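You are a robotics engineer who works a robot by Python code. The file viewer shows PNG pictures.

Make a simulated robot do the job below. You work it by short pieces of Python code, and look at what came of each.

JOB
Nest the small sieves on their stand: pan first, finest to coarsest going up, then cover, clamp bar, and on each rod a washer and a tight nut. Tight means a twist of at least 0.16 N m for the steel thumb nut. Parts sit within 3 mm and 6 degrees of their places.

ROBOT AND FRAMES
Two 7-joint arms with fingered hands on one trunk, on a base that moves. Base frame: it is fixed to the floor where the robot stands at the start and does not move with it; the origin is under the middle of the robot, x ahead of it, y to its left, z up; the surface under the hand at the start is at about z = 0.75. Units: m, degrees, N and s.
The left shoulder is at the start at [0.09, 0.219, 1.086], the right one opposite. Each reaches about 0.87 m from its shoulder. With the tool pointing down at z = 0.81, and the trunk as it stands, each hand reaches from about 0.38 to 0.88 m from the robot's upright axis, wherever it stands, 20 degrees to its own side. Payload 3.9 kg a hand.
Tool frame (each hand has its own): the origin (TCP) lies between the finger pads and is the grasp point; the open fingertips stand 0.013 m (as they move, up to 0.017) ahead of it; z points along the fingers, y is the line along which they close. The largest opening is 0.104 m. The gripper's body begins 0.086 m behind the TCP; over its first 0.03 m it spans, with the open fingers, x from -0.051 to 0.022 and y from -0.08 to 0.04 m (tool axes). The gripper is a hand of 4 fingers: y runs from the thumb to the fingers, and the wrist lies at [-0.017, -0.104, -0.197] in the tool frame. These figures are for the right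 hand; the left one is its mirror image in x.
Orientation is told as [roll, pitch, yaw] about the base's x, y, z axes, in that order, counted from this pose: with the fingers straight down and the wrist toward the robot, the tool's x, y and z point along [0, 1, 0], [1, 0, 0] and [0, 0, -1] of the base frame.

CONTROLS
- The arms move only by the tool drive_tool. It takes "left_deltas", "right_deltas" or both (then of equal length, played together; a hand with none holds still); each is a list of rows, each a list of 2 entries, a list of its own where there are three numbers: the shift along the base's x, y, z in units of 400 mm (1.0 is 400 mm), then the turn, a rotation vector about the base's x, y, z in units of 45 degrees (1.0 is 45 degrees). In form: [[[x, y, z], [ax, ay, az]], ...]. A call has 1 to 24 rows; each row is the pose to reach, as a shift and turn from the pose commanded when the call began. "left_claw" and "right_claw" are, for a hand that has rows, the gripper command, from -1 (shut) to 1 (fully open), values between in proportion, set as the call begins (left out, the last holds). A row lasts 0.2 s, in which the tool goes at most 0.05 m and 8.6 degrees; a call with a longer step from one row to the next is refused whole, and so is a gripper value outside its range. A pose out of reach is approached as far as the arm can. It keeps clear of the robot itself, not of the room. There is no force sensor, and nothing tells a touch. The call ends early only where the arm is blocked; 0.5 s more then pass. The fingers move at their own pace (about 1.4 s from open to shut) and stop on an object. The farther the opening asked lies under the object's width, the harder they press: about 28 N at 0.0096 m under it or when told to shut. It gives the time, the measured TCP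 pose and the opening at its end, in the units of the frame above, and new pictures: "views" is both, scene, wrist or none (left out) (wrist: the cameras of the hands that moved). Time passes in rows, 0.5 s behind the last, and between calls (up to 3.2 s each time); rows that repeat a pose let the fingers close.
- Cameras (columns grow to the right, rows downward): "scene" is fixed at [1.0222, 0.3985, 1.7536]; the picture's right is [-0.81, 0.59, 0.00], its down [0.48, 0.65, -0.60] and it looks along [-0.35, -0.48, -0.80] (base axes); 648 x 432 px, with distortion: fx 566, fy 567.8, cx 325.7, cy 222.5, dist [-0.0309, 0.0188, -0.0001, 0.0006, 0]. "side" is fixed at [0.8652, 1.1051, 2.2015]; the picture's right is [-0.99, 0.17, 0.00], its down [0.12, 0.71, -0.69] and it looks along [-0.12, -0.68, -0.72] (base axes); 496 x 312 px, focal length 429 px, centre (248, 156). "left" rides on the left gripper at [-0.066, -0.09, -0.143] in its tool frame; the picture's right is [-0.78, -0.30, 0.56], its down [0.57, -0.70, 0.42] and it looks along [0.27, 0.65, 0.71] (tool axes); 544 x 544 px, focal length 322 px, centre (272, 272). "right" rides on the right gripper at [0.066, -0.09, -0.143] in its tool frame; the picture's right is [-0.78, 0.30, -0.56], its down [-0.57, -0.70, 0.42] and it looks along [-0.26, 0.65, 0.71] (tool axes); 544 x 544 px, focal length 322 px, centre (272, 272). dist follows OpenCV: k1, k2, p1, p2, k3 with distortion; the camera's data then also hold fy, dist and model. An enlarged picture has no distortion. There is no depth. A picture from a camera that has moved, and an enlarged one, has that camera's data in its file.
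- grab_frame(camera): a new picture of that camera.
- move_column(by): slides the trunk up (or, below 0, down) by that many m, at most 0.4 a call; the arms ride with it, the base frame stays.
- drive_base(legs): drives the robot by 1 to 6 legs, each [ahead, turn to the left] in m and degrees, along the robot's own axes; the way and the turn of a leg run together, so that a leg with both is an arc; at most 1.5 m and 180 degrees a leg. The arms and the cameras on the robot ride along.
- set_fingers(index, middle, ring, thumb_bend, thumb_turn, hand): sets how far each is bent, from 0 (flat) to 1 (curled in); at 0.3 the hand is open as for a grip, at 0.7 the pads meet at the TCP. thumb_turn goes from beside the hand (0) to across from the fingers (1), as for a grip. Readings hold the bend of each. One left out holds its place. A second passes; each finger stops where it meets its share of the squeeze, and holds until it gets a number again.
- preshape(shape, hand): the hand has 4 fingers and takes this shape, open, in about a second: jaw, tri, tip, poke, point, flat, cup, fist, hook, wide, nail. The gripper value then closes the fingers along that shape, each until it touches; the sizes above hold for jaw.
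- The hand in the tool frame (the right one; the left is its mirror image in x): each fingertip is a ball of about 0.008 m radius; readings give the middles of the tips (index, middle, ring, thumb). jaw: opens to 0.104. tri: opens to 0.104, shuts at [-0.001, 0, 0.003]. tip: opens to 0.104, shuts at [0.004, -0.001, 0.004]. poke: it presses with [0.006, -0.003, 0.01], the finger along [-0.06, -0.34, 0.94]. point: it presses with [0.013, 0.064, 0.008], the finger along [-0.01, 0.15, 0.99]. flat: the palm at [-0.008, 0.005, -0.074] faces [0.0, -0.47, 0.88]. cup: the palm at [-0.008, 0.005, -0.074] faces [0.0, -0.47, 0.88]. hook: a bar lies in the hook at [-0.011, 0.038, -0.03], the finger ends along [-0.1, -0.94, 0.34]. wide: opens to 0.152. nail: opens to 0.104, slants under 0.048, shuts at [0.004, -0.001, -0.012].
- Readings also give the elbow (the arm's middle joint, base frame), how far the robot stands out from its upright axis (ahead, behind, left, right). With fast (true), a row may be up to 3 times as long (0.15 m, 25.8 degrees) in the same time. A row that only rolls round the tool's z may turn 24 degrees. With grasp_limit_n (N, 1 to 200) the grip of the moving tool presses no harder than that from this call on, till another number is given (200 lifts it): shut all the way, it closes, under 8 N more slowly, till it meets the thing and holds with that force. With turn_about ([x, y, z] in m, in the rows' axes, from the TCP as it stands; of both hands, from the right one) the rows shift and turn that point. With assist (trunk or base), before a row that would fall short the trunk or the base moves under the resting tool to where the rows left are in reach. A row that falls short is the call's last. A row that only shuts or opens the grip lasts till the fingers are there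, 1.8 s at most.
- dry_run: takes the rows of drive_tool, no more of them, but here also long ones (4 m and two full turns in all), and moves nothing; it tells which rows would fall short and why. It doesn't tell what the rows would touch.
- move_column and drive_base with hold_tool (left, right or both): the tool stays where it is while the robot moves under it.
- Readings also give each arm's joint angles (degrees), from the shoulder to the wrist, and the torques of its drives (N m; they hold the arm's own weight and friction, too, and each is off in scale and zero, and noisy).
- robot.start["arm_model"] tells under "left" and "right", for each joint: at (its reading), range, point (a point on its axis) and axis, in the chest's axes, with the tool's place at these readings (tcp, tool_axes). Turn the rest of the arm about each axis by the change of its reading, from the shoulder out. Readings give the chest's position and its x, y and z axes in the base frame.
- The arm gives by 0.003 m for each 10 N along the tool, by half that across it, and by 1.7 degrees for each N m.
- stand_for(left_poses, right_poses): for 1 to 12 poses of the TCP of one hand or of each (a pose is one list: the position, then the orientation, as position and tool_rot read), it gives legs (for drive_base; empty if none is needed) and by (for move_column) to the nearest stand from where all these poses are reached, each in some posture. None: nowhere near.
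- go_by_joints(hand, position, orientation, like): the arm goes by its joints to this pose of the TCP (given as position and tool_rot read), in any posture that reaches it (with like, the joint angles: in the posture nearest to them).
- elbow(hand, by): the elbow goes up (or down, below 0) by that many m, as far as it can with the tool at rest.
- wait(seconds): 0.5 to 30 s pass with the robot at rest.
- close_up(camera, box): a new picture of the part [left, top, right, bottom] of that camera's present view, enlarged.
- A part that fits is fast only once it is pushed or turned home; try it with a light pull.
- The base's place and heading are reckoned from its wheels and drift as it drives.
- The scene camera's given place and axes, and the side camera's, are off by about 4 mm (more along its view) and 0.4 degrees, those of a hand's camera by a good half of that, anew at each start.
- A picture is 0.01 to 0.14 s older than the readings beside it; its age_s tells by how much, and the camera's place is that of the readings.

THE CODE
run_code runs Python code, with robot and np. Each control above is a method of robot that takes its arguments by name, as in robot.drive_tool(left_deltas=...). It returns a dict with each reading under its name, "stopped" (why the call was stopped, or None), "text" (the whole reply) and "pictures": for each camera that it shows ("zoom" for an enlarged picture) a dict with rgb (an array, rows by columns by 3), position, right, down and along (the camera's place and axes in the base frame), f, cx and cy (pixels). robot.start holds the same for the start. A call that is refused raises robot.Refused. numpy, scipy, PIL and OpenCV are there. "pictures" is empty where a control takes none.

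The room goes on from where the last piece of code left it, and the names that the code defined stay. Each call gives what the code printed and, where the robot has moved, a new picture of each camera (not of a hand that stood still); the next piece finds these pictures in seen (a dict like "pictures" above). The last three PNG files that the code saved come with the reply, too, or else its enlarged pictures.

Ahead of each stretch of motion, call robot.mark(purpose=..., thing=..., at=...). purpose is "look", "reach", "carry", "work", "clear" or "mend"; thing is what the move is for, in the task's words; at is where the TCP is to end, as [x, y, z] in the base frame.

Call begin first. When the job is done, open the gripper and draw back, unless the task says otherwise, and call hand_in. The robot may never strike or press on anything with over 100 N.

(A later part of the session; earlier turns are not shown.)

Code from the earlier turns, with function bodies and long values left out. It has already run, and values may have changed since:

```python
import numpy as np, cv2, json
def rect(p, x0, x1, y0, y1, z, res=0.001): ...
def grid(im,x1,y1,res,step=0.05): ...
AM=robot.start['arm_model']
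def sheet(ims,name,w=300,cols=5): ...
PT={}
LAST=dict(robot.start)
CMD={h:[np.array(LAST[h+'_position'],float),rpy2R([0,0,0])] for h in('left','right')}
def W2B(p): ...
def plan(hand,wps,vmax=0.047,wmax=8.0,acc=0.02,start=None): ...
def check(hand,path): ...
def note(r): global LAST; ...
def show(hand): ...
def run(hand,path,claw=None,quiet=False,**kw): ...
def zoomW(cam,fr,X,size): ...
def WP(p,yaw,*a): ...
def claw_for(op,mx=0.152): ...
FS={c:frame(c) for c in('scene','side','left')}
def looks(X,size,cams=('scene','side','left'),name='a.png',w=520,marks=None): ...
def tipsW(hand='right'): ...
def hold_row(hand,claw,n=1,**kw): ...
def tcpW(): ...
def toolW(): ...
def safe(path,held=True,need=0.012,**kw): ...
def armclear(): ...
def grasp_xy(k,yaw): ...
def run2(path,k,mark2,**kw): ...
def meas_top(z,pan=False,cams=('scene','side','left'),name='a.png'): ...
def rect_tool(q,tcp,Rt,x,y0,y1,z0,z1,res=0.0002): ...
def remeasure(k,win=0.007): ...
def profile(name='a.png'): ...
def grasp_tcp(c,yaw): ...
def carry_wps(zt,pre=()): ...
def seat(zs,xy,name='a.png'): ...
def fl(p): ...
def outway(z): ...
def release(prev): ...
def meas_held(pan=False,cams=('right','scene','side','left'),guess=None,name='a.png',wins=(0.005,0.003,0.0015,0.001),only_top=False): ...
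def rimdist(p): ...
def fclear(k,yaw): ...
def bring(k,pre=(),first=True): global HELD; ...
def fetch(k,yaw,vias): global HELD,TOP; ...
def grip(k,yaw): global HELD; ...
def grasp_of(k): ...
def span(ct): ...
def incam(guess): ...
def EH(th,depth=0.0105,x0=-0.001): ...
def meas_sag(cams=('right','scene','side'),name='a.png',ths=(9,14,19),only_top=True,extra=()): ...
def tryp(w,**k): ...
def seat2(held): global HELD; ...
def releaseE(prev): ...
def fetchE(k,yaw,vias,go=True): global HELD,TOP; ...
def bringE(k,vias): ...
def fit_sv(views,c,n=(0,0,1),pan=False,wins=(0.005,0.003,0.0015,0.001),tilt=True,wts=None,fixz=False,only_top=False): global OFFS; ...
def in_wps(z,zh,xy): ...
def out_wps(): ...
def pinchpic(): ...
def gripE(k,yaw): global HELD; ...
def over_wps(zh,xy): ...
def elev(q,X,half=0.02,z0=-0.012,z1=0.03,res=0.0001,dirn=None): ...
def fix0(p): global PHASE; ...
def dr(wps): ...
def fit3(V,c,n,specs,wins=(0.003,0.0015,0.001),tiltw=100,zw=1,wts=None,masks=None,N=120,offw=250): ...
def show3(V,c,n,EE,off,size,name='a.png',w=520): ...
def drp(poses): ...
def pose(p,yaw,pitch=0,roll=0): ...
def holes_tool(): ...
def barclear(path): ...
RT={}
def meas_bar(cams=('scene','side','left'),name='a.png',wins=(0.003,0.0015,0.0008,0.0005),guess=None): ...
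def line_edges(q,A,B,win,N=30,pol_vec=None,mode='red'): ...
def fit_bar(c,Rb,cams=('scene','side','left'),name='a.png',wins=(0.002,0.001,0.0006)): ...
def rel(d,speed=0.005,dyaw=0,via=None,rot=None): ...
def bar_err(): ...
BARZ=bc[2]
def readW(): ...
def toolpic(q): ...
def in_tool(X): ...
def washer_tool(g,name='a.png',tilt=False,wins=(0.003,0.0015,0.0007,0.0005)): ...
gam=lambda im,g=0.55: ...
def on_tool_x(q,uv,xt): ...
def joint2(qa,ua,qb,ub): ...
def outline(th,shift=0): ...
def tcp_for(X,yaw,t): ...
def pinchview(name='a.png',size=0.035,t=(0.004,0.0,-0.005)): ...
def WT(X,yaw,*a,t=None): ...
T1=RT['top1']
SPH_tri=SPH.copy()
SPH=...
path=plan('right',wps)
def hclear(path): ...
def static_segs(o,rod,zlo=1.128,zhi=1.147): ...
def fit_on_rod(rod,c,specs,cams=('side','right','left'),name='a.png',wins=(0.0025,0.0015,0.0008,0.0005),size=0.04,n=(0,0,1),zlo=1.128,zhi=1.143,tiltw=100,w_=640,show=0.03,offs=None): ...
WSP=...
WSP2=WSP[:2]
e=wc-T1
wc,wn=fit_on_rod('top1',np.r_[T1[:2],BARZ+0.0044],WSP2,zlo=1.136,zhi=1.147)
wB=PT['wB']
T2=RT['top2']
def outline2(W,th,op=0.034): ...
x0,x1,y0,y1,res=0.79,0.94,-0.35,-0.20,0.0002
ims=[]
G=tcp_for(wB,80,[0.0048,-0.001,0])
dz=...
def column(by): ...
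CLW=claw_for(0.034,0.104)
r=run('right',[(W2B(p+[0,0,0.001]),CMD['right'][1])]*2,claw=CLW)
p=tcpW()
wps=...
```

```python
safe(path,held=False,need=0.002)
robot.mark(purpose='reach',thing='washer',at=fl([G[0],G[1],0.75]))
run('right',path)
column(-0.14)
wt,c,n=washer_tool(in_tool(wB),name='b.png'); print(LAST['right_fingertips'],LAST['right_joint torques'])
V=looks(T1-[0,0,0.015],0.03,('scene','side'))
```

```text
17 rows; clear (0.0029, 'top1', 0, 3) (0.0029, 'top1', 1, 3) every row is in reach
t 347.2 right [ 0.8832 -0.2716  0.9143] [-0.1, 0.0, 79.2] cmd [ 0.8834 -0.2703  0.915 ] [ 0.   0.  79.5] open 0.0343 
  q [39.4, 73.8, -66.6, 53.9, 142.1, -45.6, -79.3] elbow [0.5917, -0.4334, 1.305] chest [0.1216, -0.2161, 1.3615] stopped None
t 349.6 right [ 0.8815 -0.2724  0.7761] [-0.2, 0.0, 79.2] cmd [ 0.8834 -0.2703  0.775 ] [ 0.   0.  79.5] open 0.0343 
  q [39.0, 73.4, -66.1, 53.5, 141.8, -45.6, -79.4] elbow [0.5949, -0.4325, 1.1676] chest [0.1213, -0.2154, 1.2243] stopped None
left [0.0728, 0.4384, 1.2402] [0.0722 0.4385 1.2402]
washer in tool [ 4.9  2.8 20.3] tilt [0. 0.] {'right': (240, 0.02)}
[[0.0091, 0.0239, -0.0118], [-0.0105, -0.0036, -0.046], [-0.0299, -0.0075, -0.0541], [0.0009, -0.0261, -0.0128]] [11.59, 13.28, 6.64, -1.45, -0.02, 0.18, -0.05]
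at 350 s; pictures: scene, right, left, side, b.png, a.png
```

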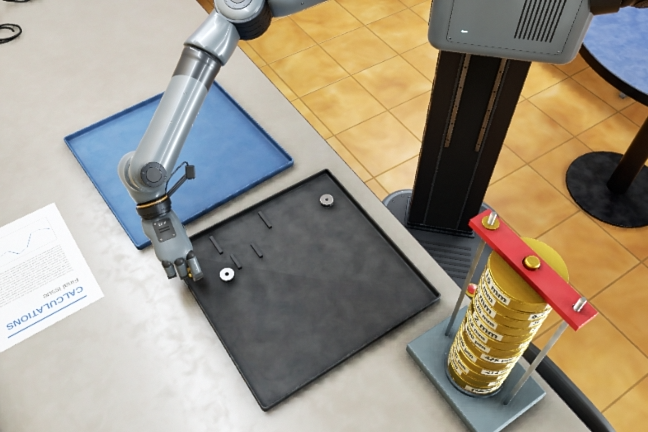

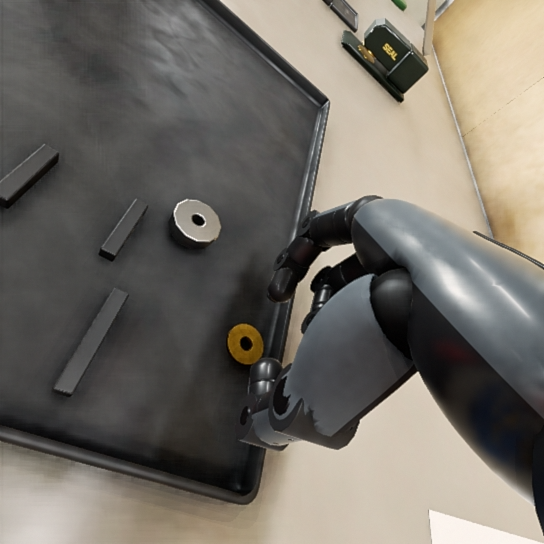

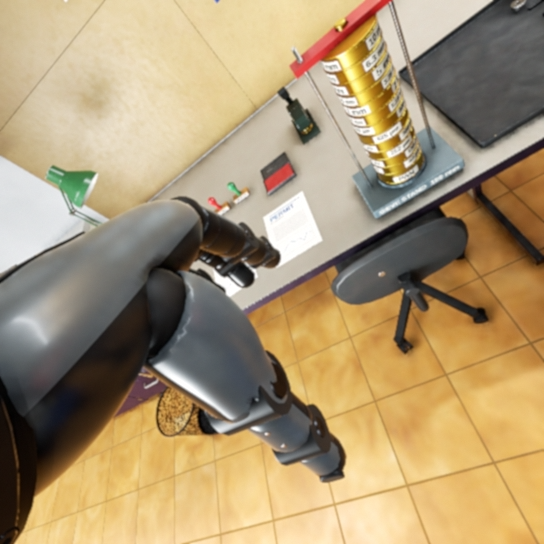

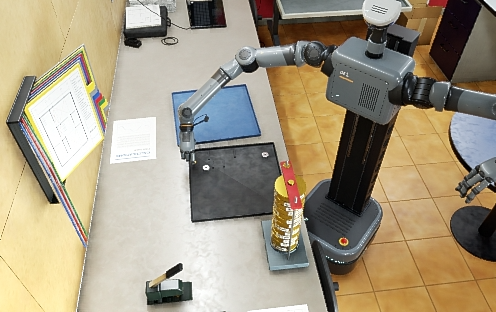

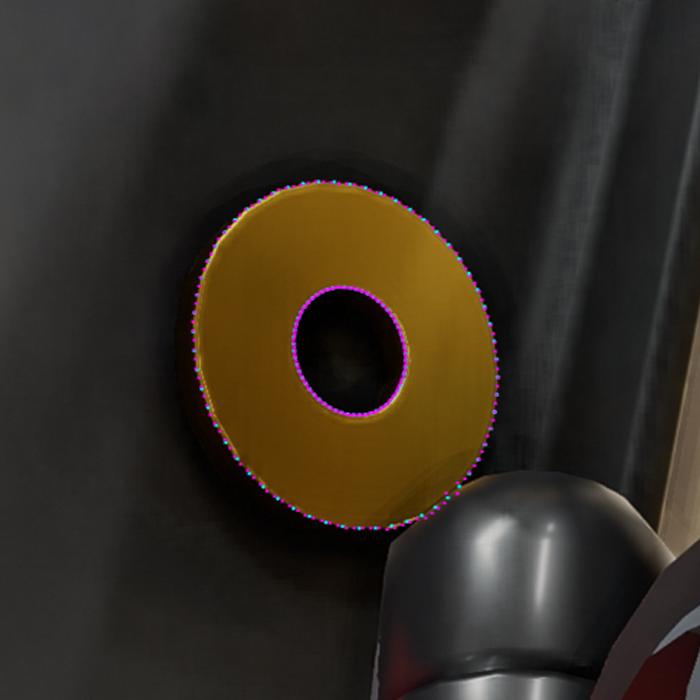

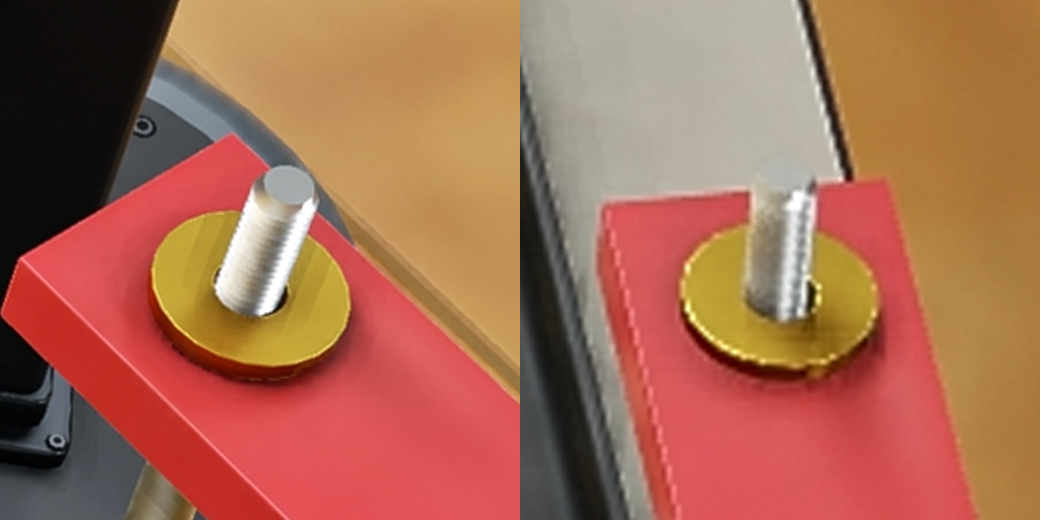

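```python
print(AM['right']['range'])
d=toolW()@((wt-[0.0048,0.0,0])*[1,1,0]); dz=-(wt[2]+0.0058+0.0022); print(d,dz)
path=rel([d[0],d[1],dz],via=[[d[0],d[1],-0.012]],speed=0.007); print(check('right',path)); assert check('right',path).startswith('every')
r=run('right',path); print(r['right_fingertips'],r['right_joint torques'])
wt,c,n=washer_tool(in_tool(wB),name=None); pinchview()
```

```text
[[-66.0, 170.0], [-23.0, 147.0], [-147.0, 147.0], [2.0, 144.0], [-164.0, 164.0], [-115.0, 115.0], [-172.0, 172.0]]
[0.0004 0.0028 0.    ] -0.028319988756393803
every row is in reach
t 351.0 right [ 0.8829 -0.267   0.7499] [-0.3, -0.3, 79.2] cmd [ 0.8838 -0.2676  0.7467] [ 0.   0.  79.5] open 0.0344 
  q [38.2, 67.2, -63.7, 45.4, 140.6, -47.3, -82.5] elbow [0.5894, -0.4147, 1.1432] chest [0.1201, -0.2151, 1.225] stopped None
[[0.0089, 0.0229, -0.0122], [-0.0105, -0.0036, -0.046], [-0.0299, -0.0075, -0.0541], [0.0009, -0.0261, -0.0128]] [10.45, 11.99, 4.98, -1.35, -0.31, -0.03, -0.1]
washer in tool [ 4.2 -3.9 -5.2] tilt [-0. -0.] {'right': (224, 0.02)}
at 351 s; pictures: scene, right, side, a.png
```

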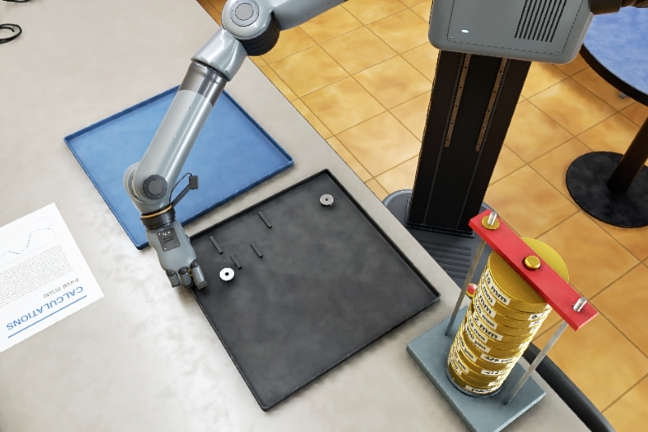

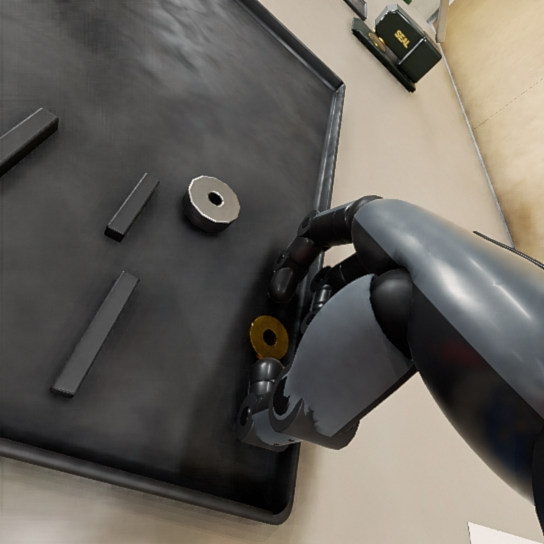

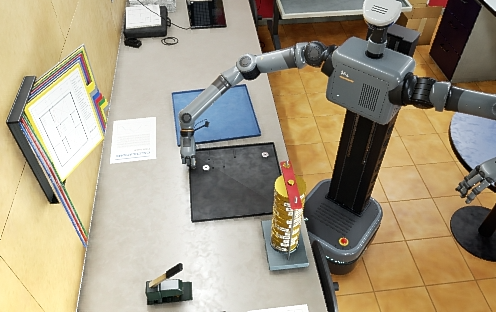

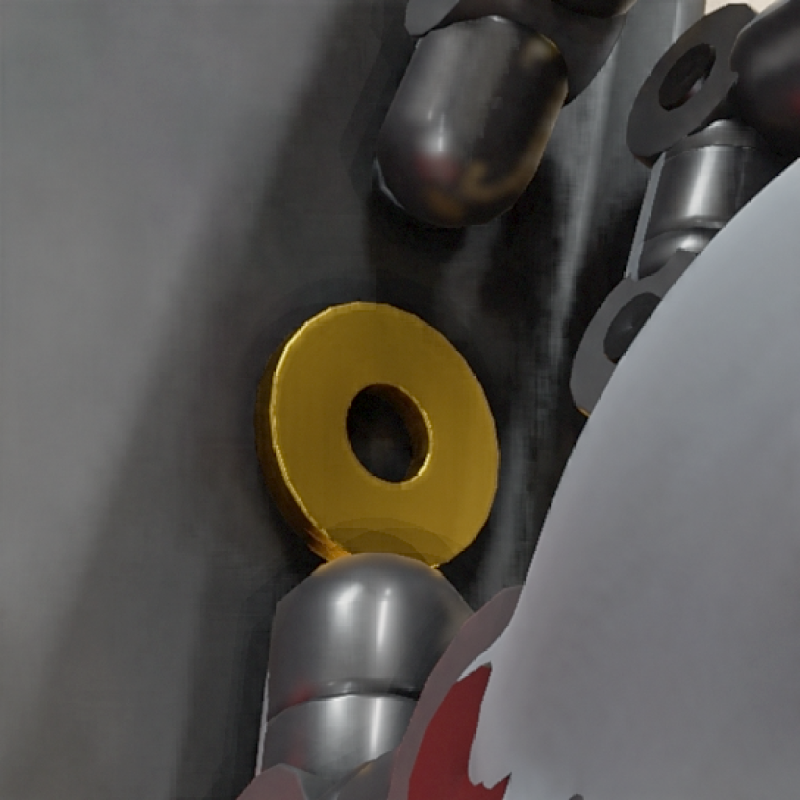

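```python
r=hold_row('right',-1,n=2,grasp_limit_n=5); print(r['right_fingertips'],r['right_joint torques'],r['right_bend'])
wt,c,n=washer_tool([0.005,-0.002,-0.006],name=None,tilt=True)
assert 0.015<r['right_opening']<0.022 and np.degrees(np.linalg.norm(n[:2]))<5
robot.mark(purpose='carry',thing='washer',at=fl(T2+[0,0,-0.024]))
r=run('right',rel([-0.002,0.002,0.03],via=[[0,0,0.015]],speed=0.008)); print(r['right_fingertips'],r['right_joint torques'],r['right_bend'])
wt,c,n=washer_tool(wt,name='b.png',tilt=True)
pinchview()
```

```text
t 351.9 right [ 0.8831 -0.2668  0.7498] [-0.3, -0.2, 79.2] cmd [ 0.8838 -0.2676  0.7467] [ 0.   0.  79.5] open 0.0218 
  q [38.2, 67.2, -63.7, 45.5, 140.6, -47.2, -82.4] elbow [0.5918, -0.4147, 1.1436] chest [0.1205, -0.2151, 1.2248] stopped None
[[0.0086, 0.0149, -0.0119], [-0.0105, -0.0036, -0.046], [-0.0299, -0.0075, -0.0541], [0.0006, -0.02, -0.0131]] [10.22, 11.97, 4.61, -1.12, -0.25, 0.09, -0.12] [0.73, 0.93, 0.95, 0.5, 1.0]
washer in tool [ 4.6 -2.7 -4.9] tilt [-0.1 -0.1] {'right': (210, 0.02)}
t 353.2 right [ 0.8821 -0.2664  0.776 ] [-0.2, 0.0, 79.3] cmd [ 0.8818 -0.2655  0.7767] [ 0.   0.  79.5] open 0.0152 
  q [38.3, 73.8, -64.8, 55.3, 140.1, -44.9, -77.9] elbow [0.5919, -0.4368, 1.1704] chest [0.1213, -0.2159, 1.2249] stopped None
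[[0.0077, 0.0144, -0.0119], [-0.0114, -0.0033, -0.0538], [-0.0295, -0.0068, -0.0614], [0.0007, -0.0193, -0.0138]] [11.92, 13.31, 7.09, -1.49, 0.05, -0.02, -0.04] [0.73, 0.99, 1.0, 0.5, 1.0]
washer in tool [ 5.3 -1.5 -5.3] tilt [-0.5  1.2] {'right': (180, 0.05)}
at 353 s; pictures: scene, right, side, b.png, a.png
```

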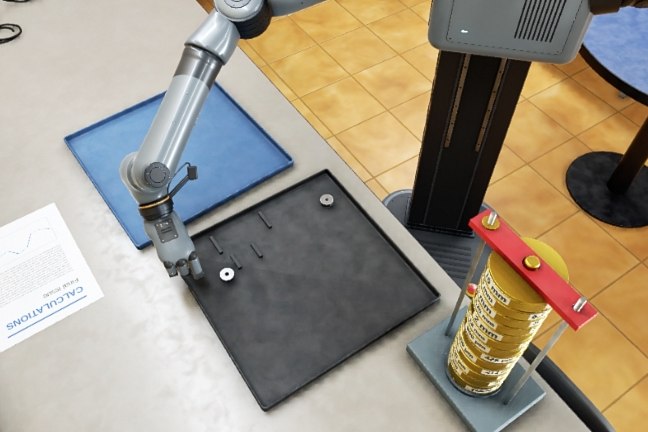

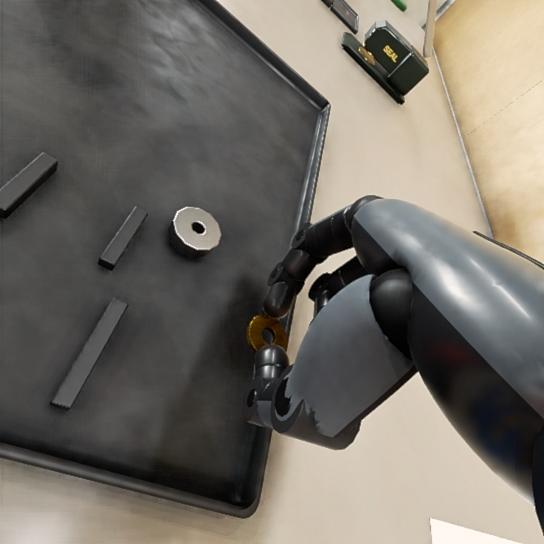

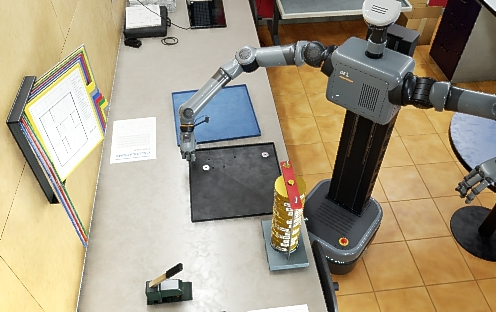

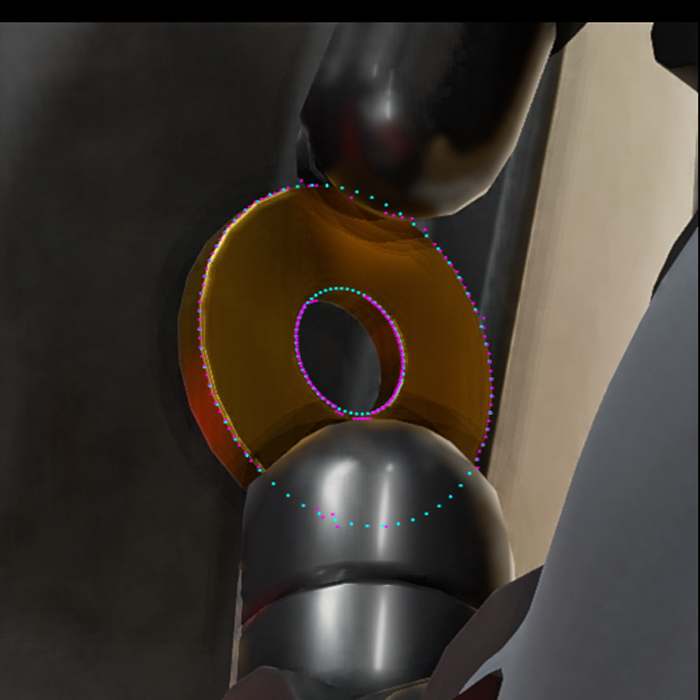

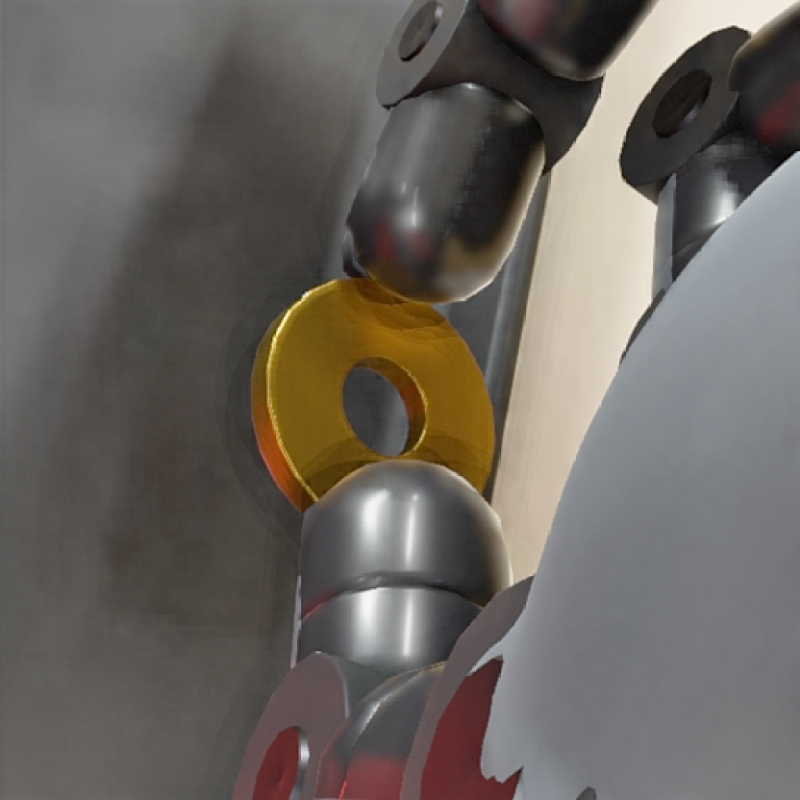

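```python
column(0.14)
wt2,c,n=washer_tool(wt,name=None,tilt=True)
assert LAST['right_opening']>0.0135 and np.degrees(np.linalg.norm(n[:2]))<5 and abs(wt2[2]-wt[2])<0.002
HW=np.array([0.0052,-0.0015,-0.0057])
wps=[WP([0.80,-0.13,1.06],62,0.08,0.04),WP([0.70,0.17,1.18],36,0.08,0.04),WT([T2[0]+0.02,T2[1]-0.008,1.178],26,0.02,0.035),WT([T2[0],T2[1],1.172],25,0.006,0.02),WT([T2[0],T2[1],T2[2]+0.009],25,0,0.008)]
path=plan('right',wps); print('bar clearance',hclear(path)); safe(path,held=False,need=0.003)
r=run('right',path); print(r['right_fingertips'],r['right_opening'],armclear())
wc,wn=fit_on_rod('top2',T2+[0,0,0.009],WSP)
```

```text
t 355.4 right [ 0.8823 -0.2673  0.9149] [-0.2, 0.0, 79.3] cmd [ 0.8818 -0.2655  0.9167] [ 0.   0.  79.5] open 0.0152 
  q [39.9, 74.5, -67.5, 55.6, 142.2, -44.5, -78.4] elbow [0.5912, -0.4369, 1.3098] chest [0.1208, -0.2164, 1.3619] stopped None
left [0.0716, 0.4396, 1.3785] [0.0722 0.4385 1.3802]
washer in tool [ 5.1 -2.4 -7.9] tilt [0.6 2.7] {'right': (109, 0.07)}
Traceback (most recent call last):
  File "code129", line 3, in <module>
    assert LAST['right_opening']>0.0135 and np.degrees(np.linalg.norm(n[:2]))<5 and abs(wt2[2]-wt[2])<0.002
           ^^^^^^^^^^^^^^^^^^^^^^^^^^^^^^^^^^^^^^^^^^^^^^^^^^^^^^^^^^^^^^^^^^^^^^^^^^^^^^^^^^^^^^^^^^^^^^^^
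AssertionError
at 355 s; pictures: scene, right, left, side, 1292_zoom.png
```

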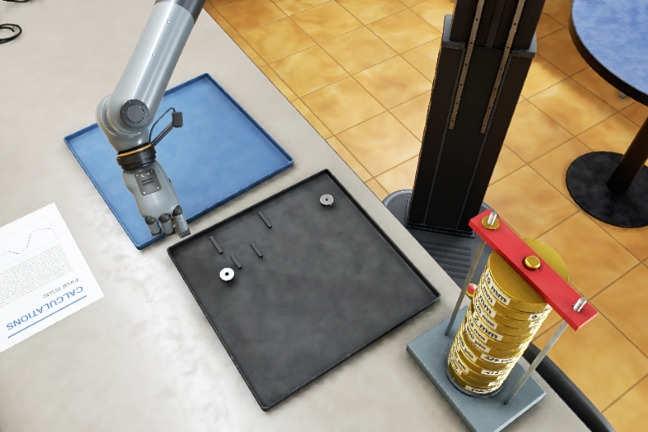

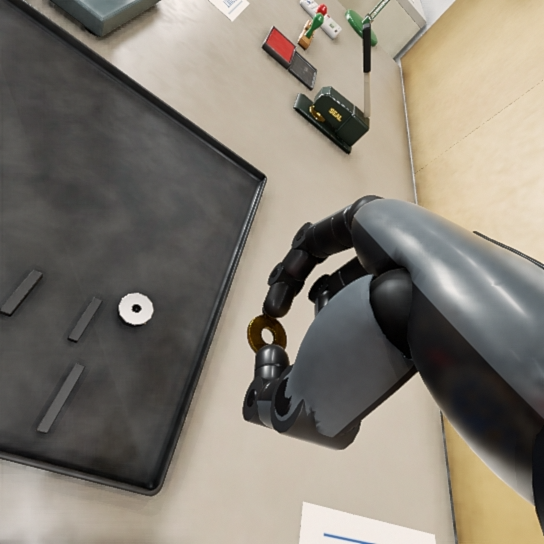

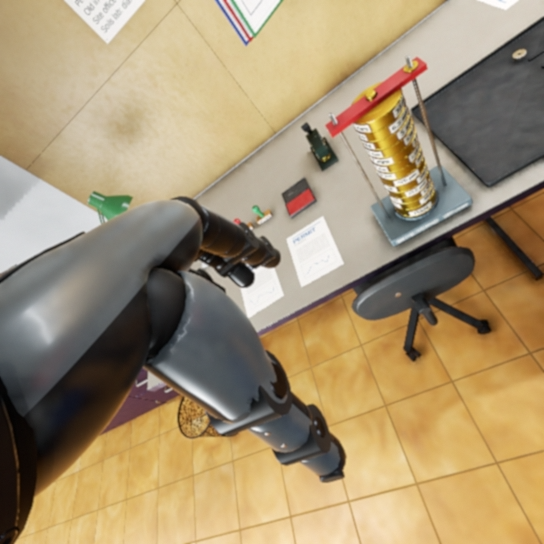

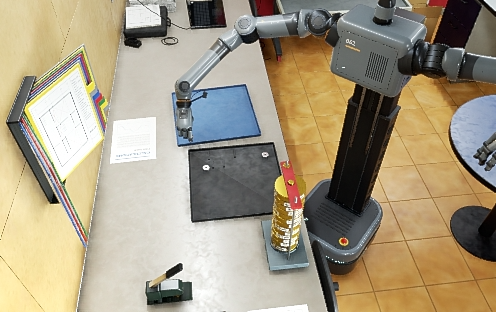

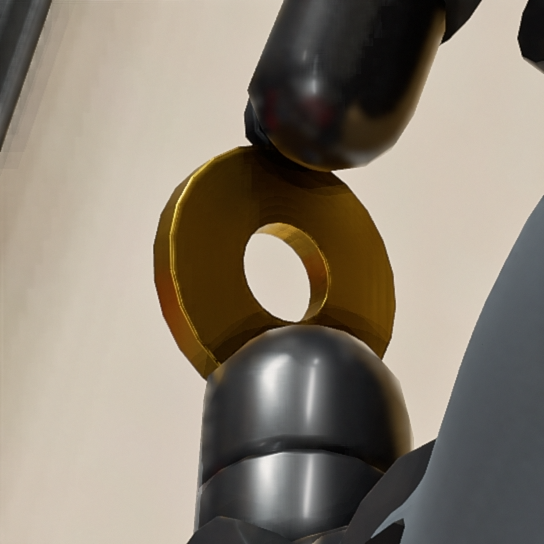

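```python
HW=np.array([0.0052,-0.0015,-0.0057])
wps=[WP([0.80,-0.13,1.06],62,0.08,0.04),WP([0.70,0.17,1.18],36,0.08,0.04),WT([T2[0]+0.02,T2[1]-0.008,1.178],26,0.02,0.035),WT([T2[0],T2[1],1.172],25,0.006,0.02),WT([T2[0],T2[1],T2[2]+0.009],25,0,0.008)]
path=plan('right',wps); print('bar clearance',hclear(path)); safe(path,held=False,need=0.003)
r=run('right',path); print(r['right_fingertips'],r['right_opening'],armclear())
wc,wn=fit_on_rod('top2',T2+[0,0,0.009],WSP)
```

```text
bar clearance 0.0301
22 rows; clear (0.009, 'top2', 21, 3) (0.0092, 'top2', 25, 3) every row is in reach
t 360.2 right [0.5822 0.3058 1.1542] [0.2, -0.2, 24.6] cmd [0.5823 0.3058 1.1538] [ 0.   0.  24.5] open 0.0141 
  q [90.6, 17.1, -86.2, 67.4, 57.6, -76.7, 92.8] elbow [0.5308, -0.1027, 1.3804] chest [0.1213, -0.2159, 1.367] stopped None
[[0.0075, 0.0128, -0.0113], [-0.0116, -0.0029, -0.0563], [-0.0297, -0.0051, -0.0633], [0.0008, -0.0178, -0.0128]] 0.0141 [np.float64(0.218), np.float64(0.226)]
from rod top mm [-0.72 -1.18  7.93] tilt [0.9 0.6] {'side': (154, 0.12, 132, 0.16, [0.0, -0.0, 0.0]), 'right': (115, 0.04, 113, 0.06, [-0.0, -0.0, 0.6]), 'left': (141, 0.08, 103, 0.15, [0.4, -1.8, 0.2])}
at 360 s; pictures: scene, right, side, a.png
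```

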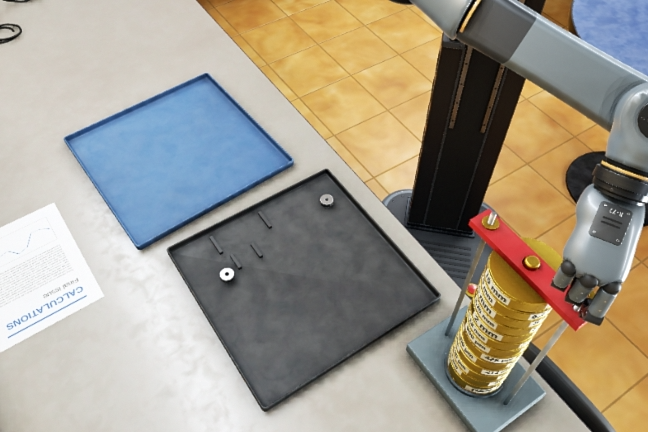

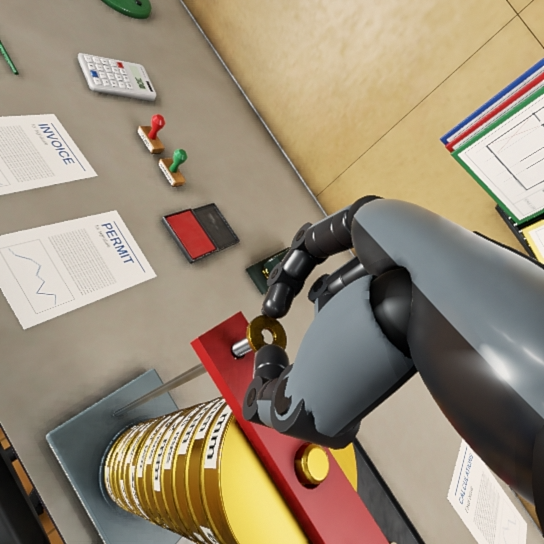

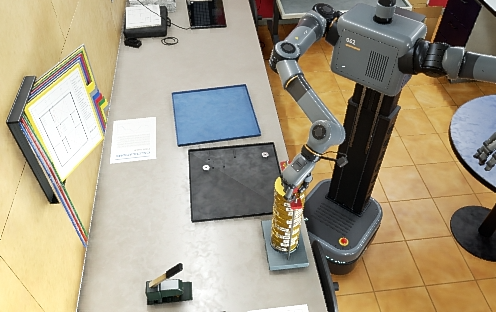

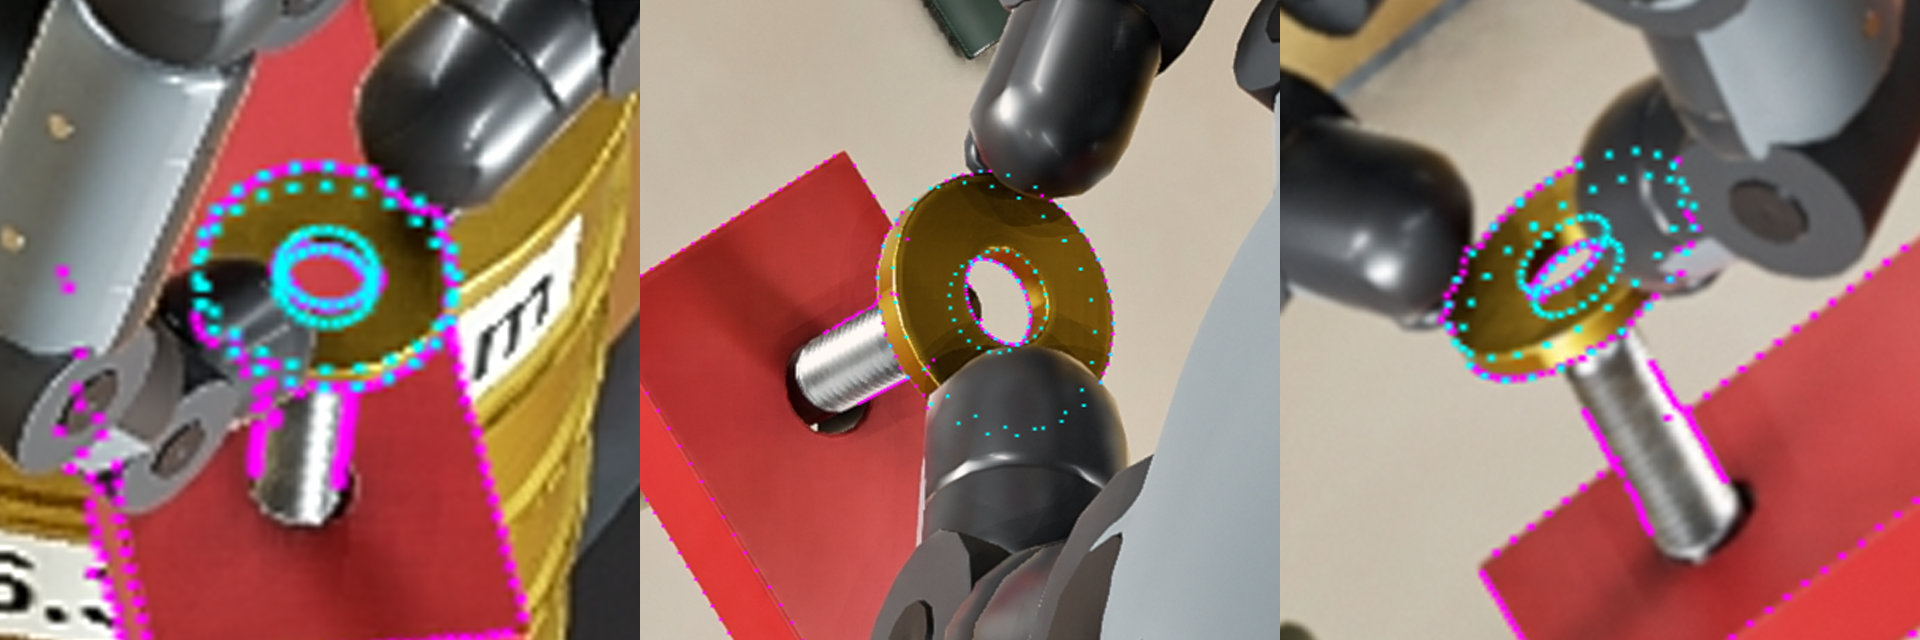

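```python
e=wc-T2
run('right',rel([-e[0],-e[1],-(e[2]-0.0037)],speed=0.003))
wc,wn=fit_on_rod('top2',T2+[0,0,0.0039],WSP,zhi=1.139,name='b.png'); e=wc-T2
assert np.linalg.norm(e[:2])<0.0008
run('right',rel([-e[0],-e[1],-0.008],speed=0.003,via=[[-e[0],-e[1],-0.001]]))
wc,wn=fit_on_rod('top2',T2+[0,0,e[2]-0.008],WSP2,zhi=1.132); e=wc-T2
```

```text
t 361.0 right [0.5824 0.3073 1.1497] [0.2, -0.2, 24.6] cmd [0.5831 0.307  1.1495] [ 0.   0.  24.5] open 0.0145 
  q [90.2, 16.7, -86.4, 66.6, 57.4, -76.2, 92.7] elbow [0.5266, -0.1035, 1.3812] chest [0.121, -0.2159, 1.367] stopped None
from rod top mm [ 0.61 -0.32  3.83] tilt [-0.2  0.1] {'side': (152, 0.14, 129, 0.15, [0.0, -0.0, 0.0]), 'right': (112, 0.07, 115, 0.05, [-0.2, -0.5, 0.8]), 'left': (137, 0.06, 101, 0.12, [0.9, -1.8, -0.0])}
t 361.8 right [0.582  0.3072 1.1409] [0.2, -0.1, 24.6] cmd [0.5825 0.3073 1.1415] [ 0.   0.  24.5] open 0.0145 
  q [89.5, 16.2, -86.7, 66.2, 56.8, -75.7, 93.0] elbow [0.5255, -0.1008, 1.3748] chest [0.1211, -0.216, 1.367] stopped None
from rod top mm [ 0.12 -0.3  -5.07] tilt [0.3 1.8] {'side': (144, 0.2, 58, 0.22, [-0.0, -0.0, 0.0]), 'right': (100, 0.04, 52, 0.05, [0.9, -0.2, -1.1]), 'left': (134, 0.04, 50, 0.08, [0.4, -1.8, 0.3])}
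at 362 s; pictures: scene, right, side, b.png, a.png
```

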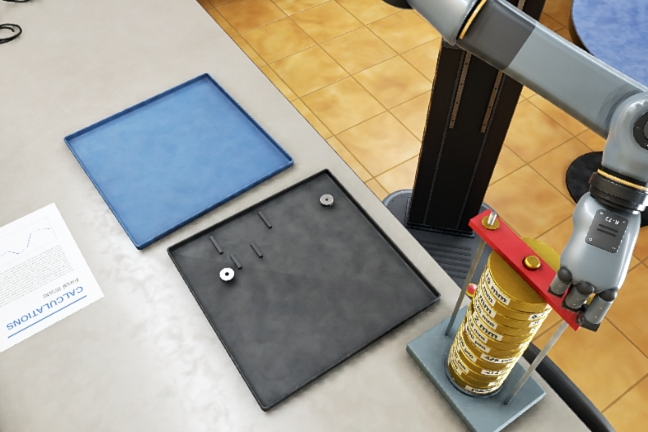

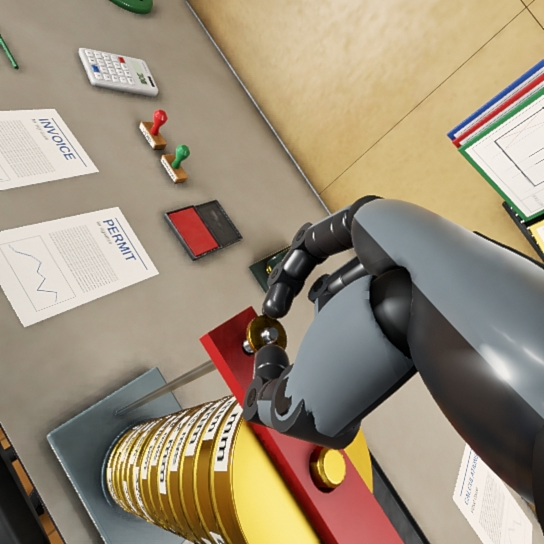

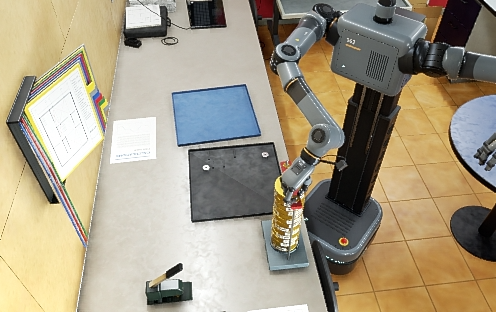

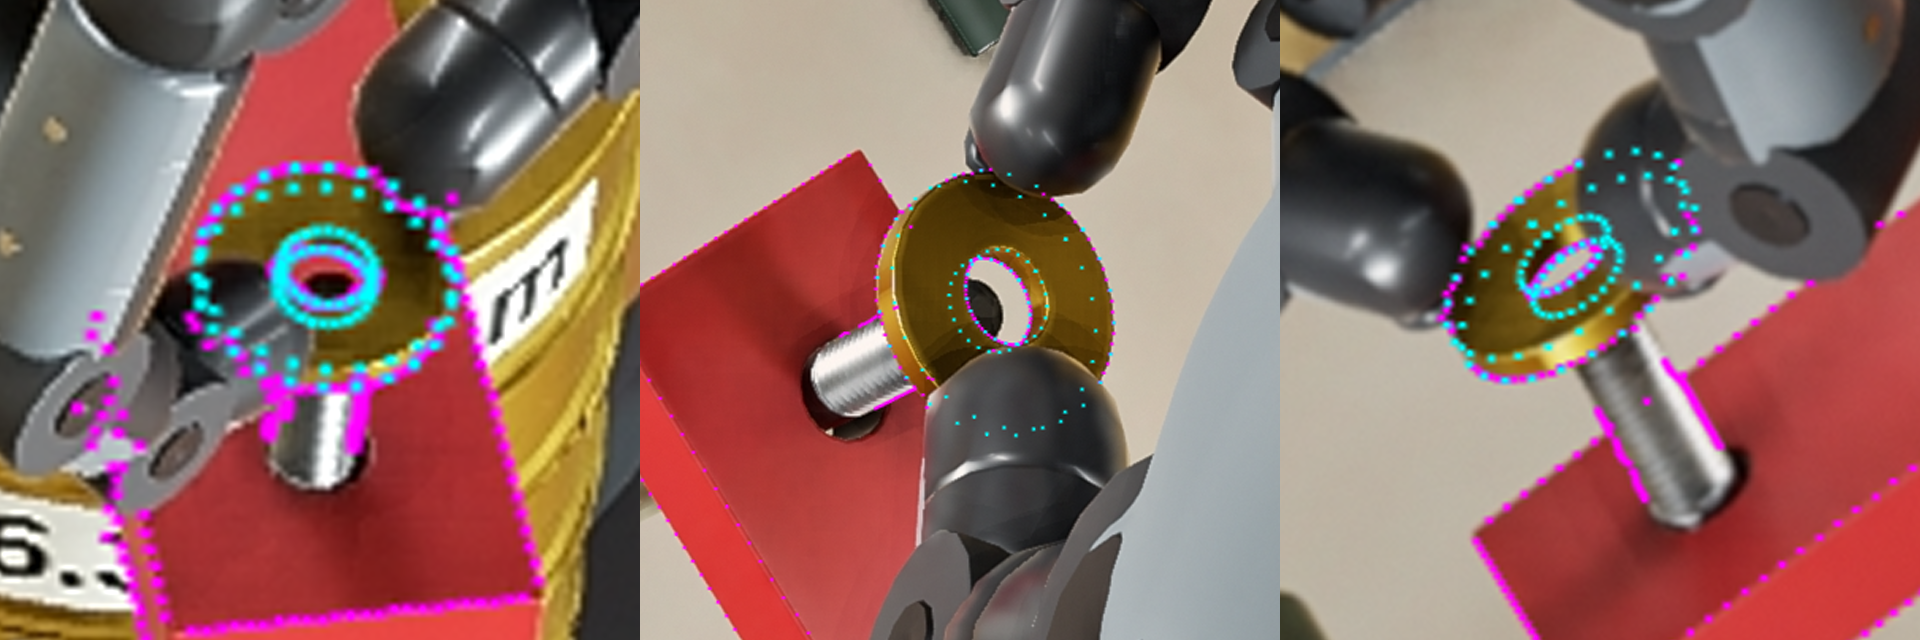

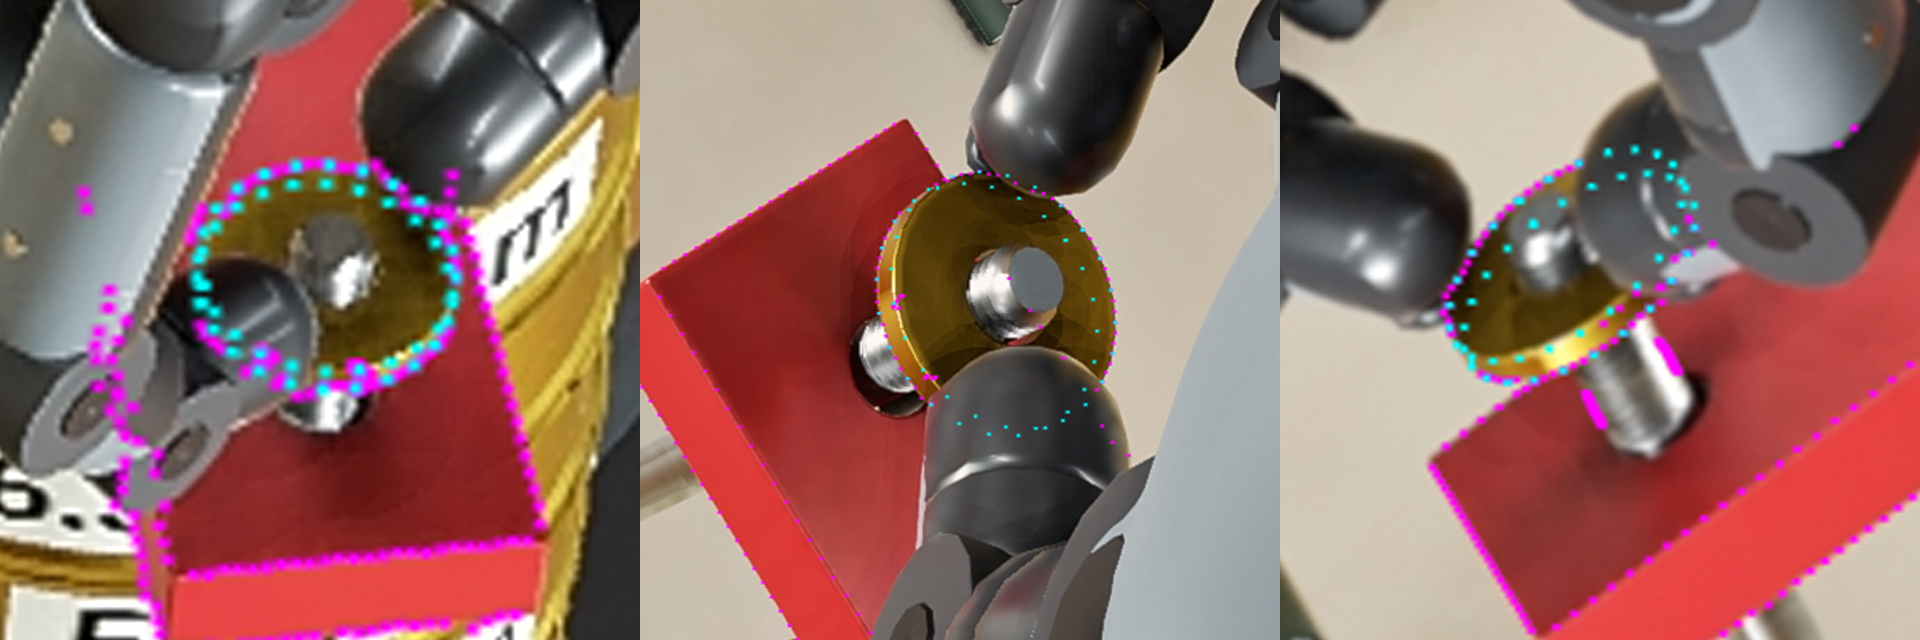

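```python
dz=BARZ+0.0042-wc[2]
r=run('right',rel([-e[0],-e[1],dz],speed=0.005,via=[[-e[0],-e[1],-0.002]])); print(r['right_joint torques'])
p=tcpW()
robot.mark(purpose='clear',thing='washer',at=fl(p+[0,0,0.05]))
r=run('right',[(W2B(p+[0,0,0.001]),CMD['right'][1])]*2,claw=CLW); assert r['right_opening']>0.03
nA=PT['nA']; nB=PT['nB']; YA=80
p=tcpW()
wps=[WP(p+[0,0,0.055],25,0.015,0.02),WP([0.66,0.2,1.19],36,0.06),WP([0.67,-0.02,1.10],55,0.08),WP([0.58,-0.2,0.93],76,0.05),WP([nA[0],nA[1],0.86],YA,0)]
path=plan('right',wps); print(hclear(path[1:])); safe(path,held=False,need=0.002)
print(drp([path[i] for i in range(1,len(path),2)]+[pose([nA[0],nA[1],0.765],YA),pose([nA[0],nA[1],0.86],YA),pose([0.62,-0.1,1.05],100),pose([0.59,0.08,1.2],125),pose([T1[0],T1[1],1.18],135),pose([T1[0],T1[1],1.14],135)]+[pose([T1[0],T1[1],1.14],y) for y in (105,75,45,15,-15,-45)]).split('\n')[0])
robot.mark(purpose='reach',thing='nut',at=fl([nA[0],nA[1],0.765]))
run('right',path)
r=note(robot.preshape(shape='tri',hand='right')); SPH=SPH_tri
path=plan('right',[WP([nA[0],nA[1],0.795],YA,0,0.015)]); CLN=claw_for(0.042,0.104)
r=run('right',path,claw=CLN); print(r['right_fingertips'])
V=looks(T2-[0,0,0.015],0.03,('scene','side','left'),name='b.png')
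V=looks(nA+[0,0,0.005],0.035,('scene','side','right'),marks=np.vstack([nA,tipsW()]))
```

```text
t 362.9 right [0.582  0.3064 1.1253] [0.2, -0.2, 24.6] cmd [0.5823 0.3076 1.126 ] [ 0.   0.  24.5] open 0.0145 
  q [88.2, 15.3, -87.4, 65.3, 55.7, -74.7, 93.6] elbow [0.523, -0.1021, 1.3674] chest [0.1212, -0.216, 1.367] stopped None
[18.61, 5.18, 7.89, -0.66, -1.48, 0.05, 0.07]
t 364.4 right [0.5814 0.3074 1.1269] [0.2, -0.2, 24.6] cmd [0.5823 0.3076 1.127 ] [ 0.   0.  24.5] open 0.0343 
  q [88.3, 15.5, -87.4, 65.3, 55.7, -74.7, 93.5] elbow [0.5252, -0.1029, 1.3651] chest [0.1211, -0.216, 1.367] stopped None
0.0191
20 rows; clear (0.0019, 'top2', 0, 3) (0.0019, 'top2', 1, 3) every row is in reach
Traceback (most recent call last):
  File "code132", line 9, in <module>
    path=plan('right',wps); print(hclear(path[1:])); safe(path,held=False,need=0.002)
                                                     ~~~~^^^^^^^^^^^^^^^^^^^^^^^^^^^^
  File "code30", line 10, in safe
    if min(a[0],b[0])<need or not c.startswith('every'): raise RuntimeError('path not safe')
                                                         ^^^^^^^^^^^^^^^^^^^^^^^^^^^^^^^^^^^
RuntimeError: path not safe
at 364 s; pictures: scene, right, side
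```

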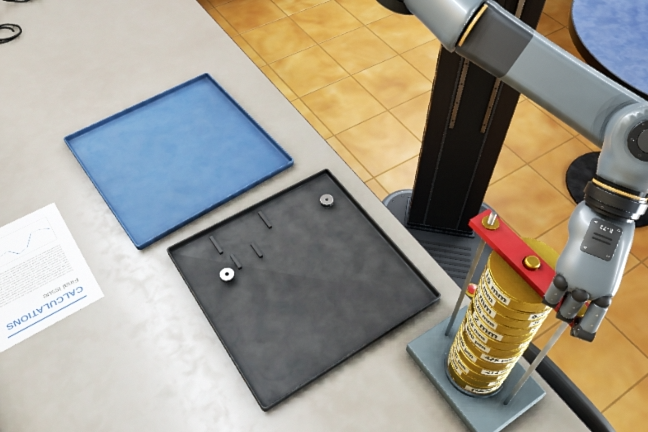

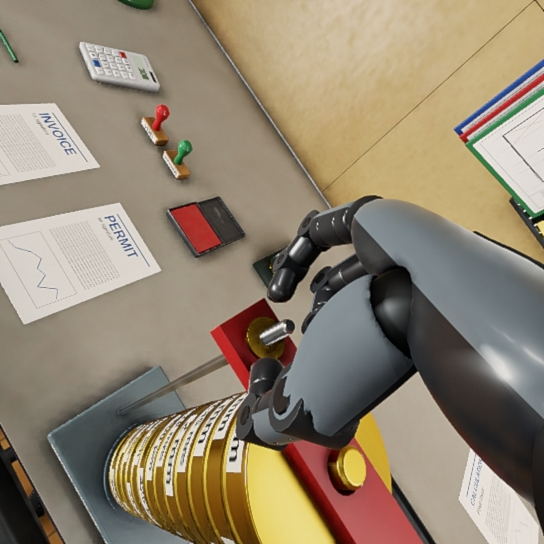

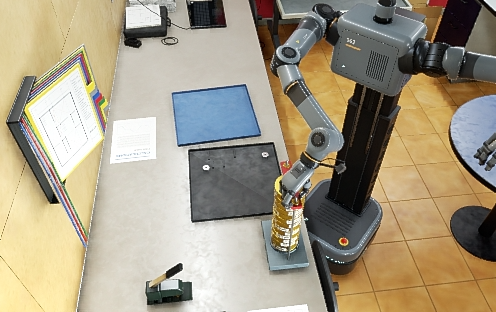

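```python
SPH=SPH.copy(); SPH[:3,1]+=0.008; SPH[3:5,1]-=0.008
safe(path,held=False,need=0.005)
print(drp([path[i] for i in range(1,len(path),2)]+[pose([nA[0],nA[1],0.765],YA),pose([nA[0],nA[1],0.86],YA),pose([0.62,-0.1,1.05],100),pose([0.59,0.08,1.2],125),pose([T1[0],T1[1],1.18],135),pose([T1[0],T1[1],1.14],135)]+[pose([T1[0],T1[1],1.14],y) for y in (105,75,45,15,-15,-45)]).split('\n')[0])
robot.mark(purpose='reach',thing='nut',at=fl([nA[0],nA[1],0.765]))
run('right',path)
r=note(robot.preshape(shape='tri',hand='right')); SPH=SPH_tri
path=plan('right',[WP([nA[0],nA[1],0.795],YA,0,0.015)]); CLN=claw_for(0.042,0.104)
r=run('right',path,claw=CLN); print(r['right_fingertips'])
V=looks(T2-[0,0,0.015],0.03,('scene','side','left'),name='b.png')
V=looks(nA+[0,0,0.005],0.035,('scene','side','right'),marks=np.vstack([nA,tipsW()]))
```

```text
20 rows; clear (0.0097, 'top2', 0, 3) (0.0097, 'top2', 0, 3) every row is in reach
every row is in reach
t 369.1 right [ 0.5426 -0.2473  0.8604] [0.1, 0.0, 79.4] cmd [ 0.5455 -0.2468  0.86  ] [ 0.   0.  79.5] open 0.0343 
  q [-27.8, 78.7, -34.3, 107.8, -60.5, 5.4, 104.0] elbow [0.4619, -0.5826, 1.2988] chest [0.1205, -0.215, 1.3632] stopped None
t 371.7 right [ 0.5425 -0.2478  0.7953] [0.1, 0.0, 79.5] cmd [ 0.5455 -0.2468  0.795 ] [ 0.   0.  79.5] open 0.0439 
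  q [-24.2, 64.4, -36.3, 94.8, -61.3, 9.4, 94.7] elbow [0.4351, -0.5697, 1.2318] chest [0.1205, -0.2151, 1.3632] stopped None
[[0.0094, 0.0299, 0.0038], [-0.0105, 0.0304, 0.0037], [-0.0303, -0.0069, -0.0552], [-0.0003, -0.031, 0.0032]]
at 372 s; pictures: scene, right, side, b.png, a.png
```

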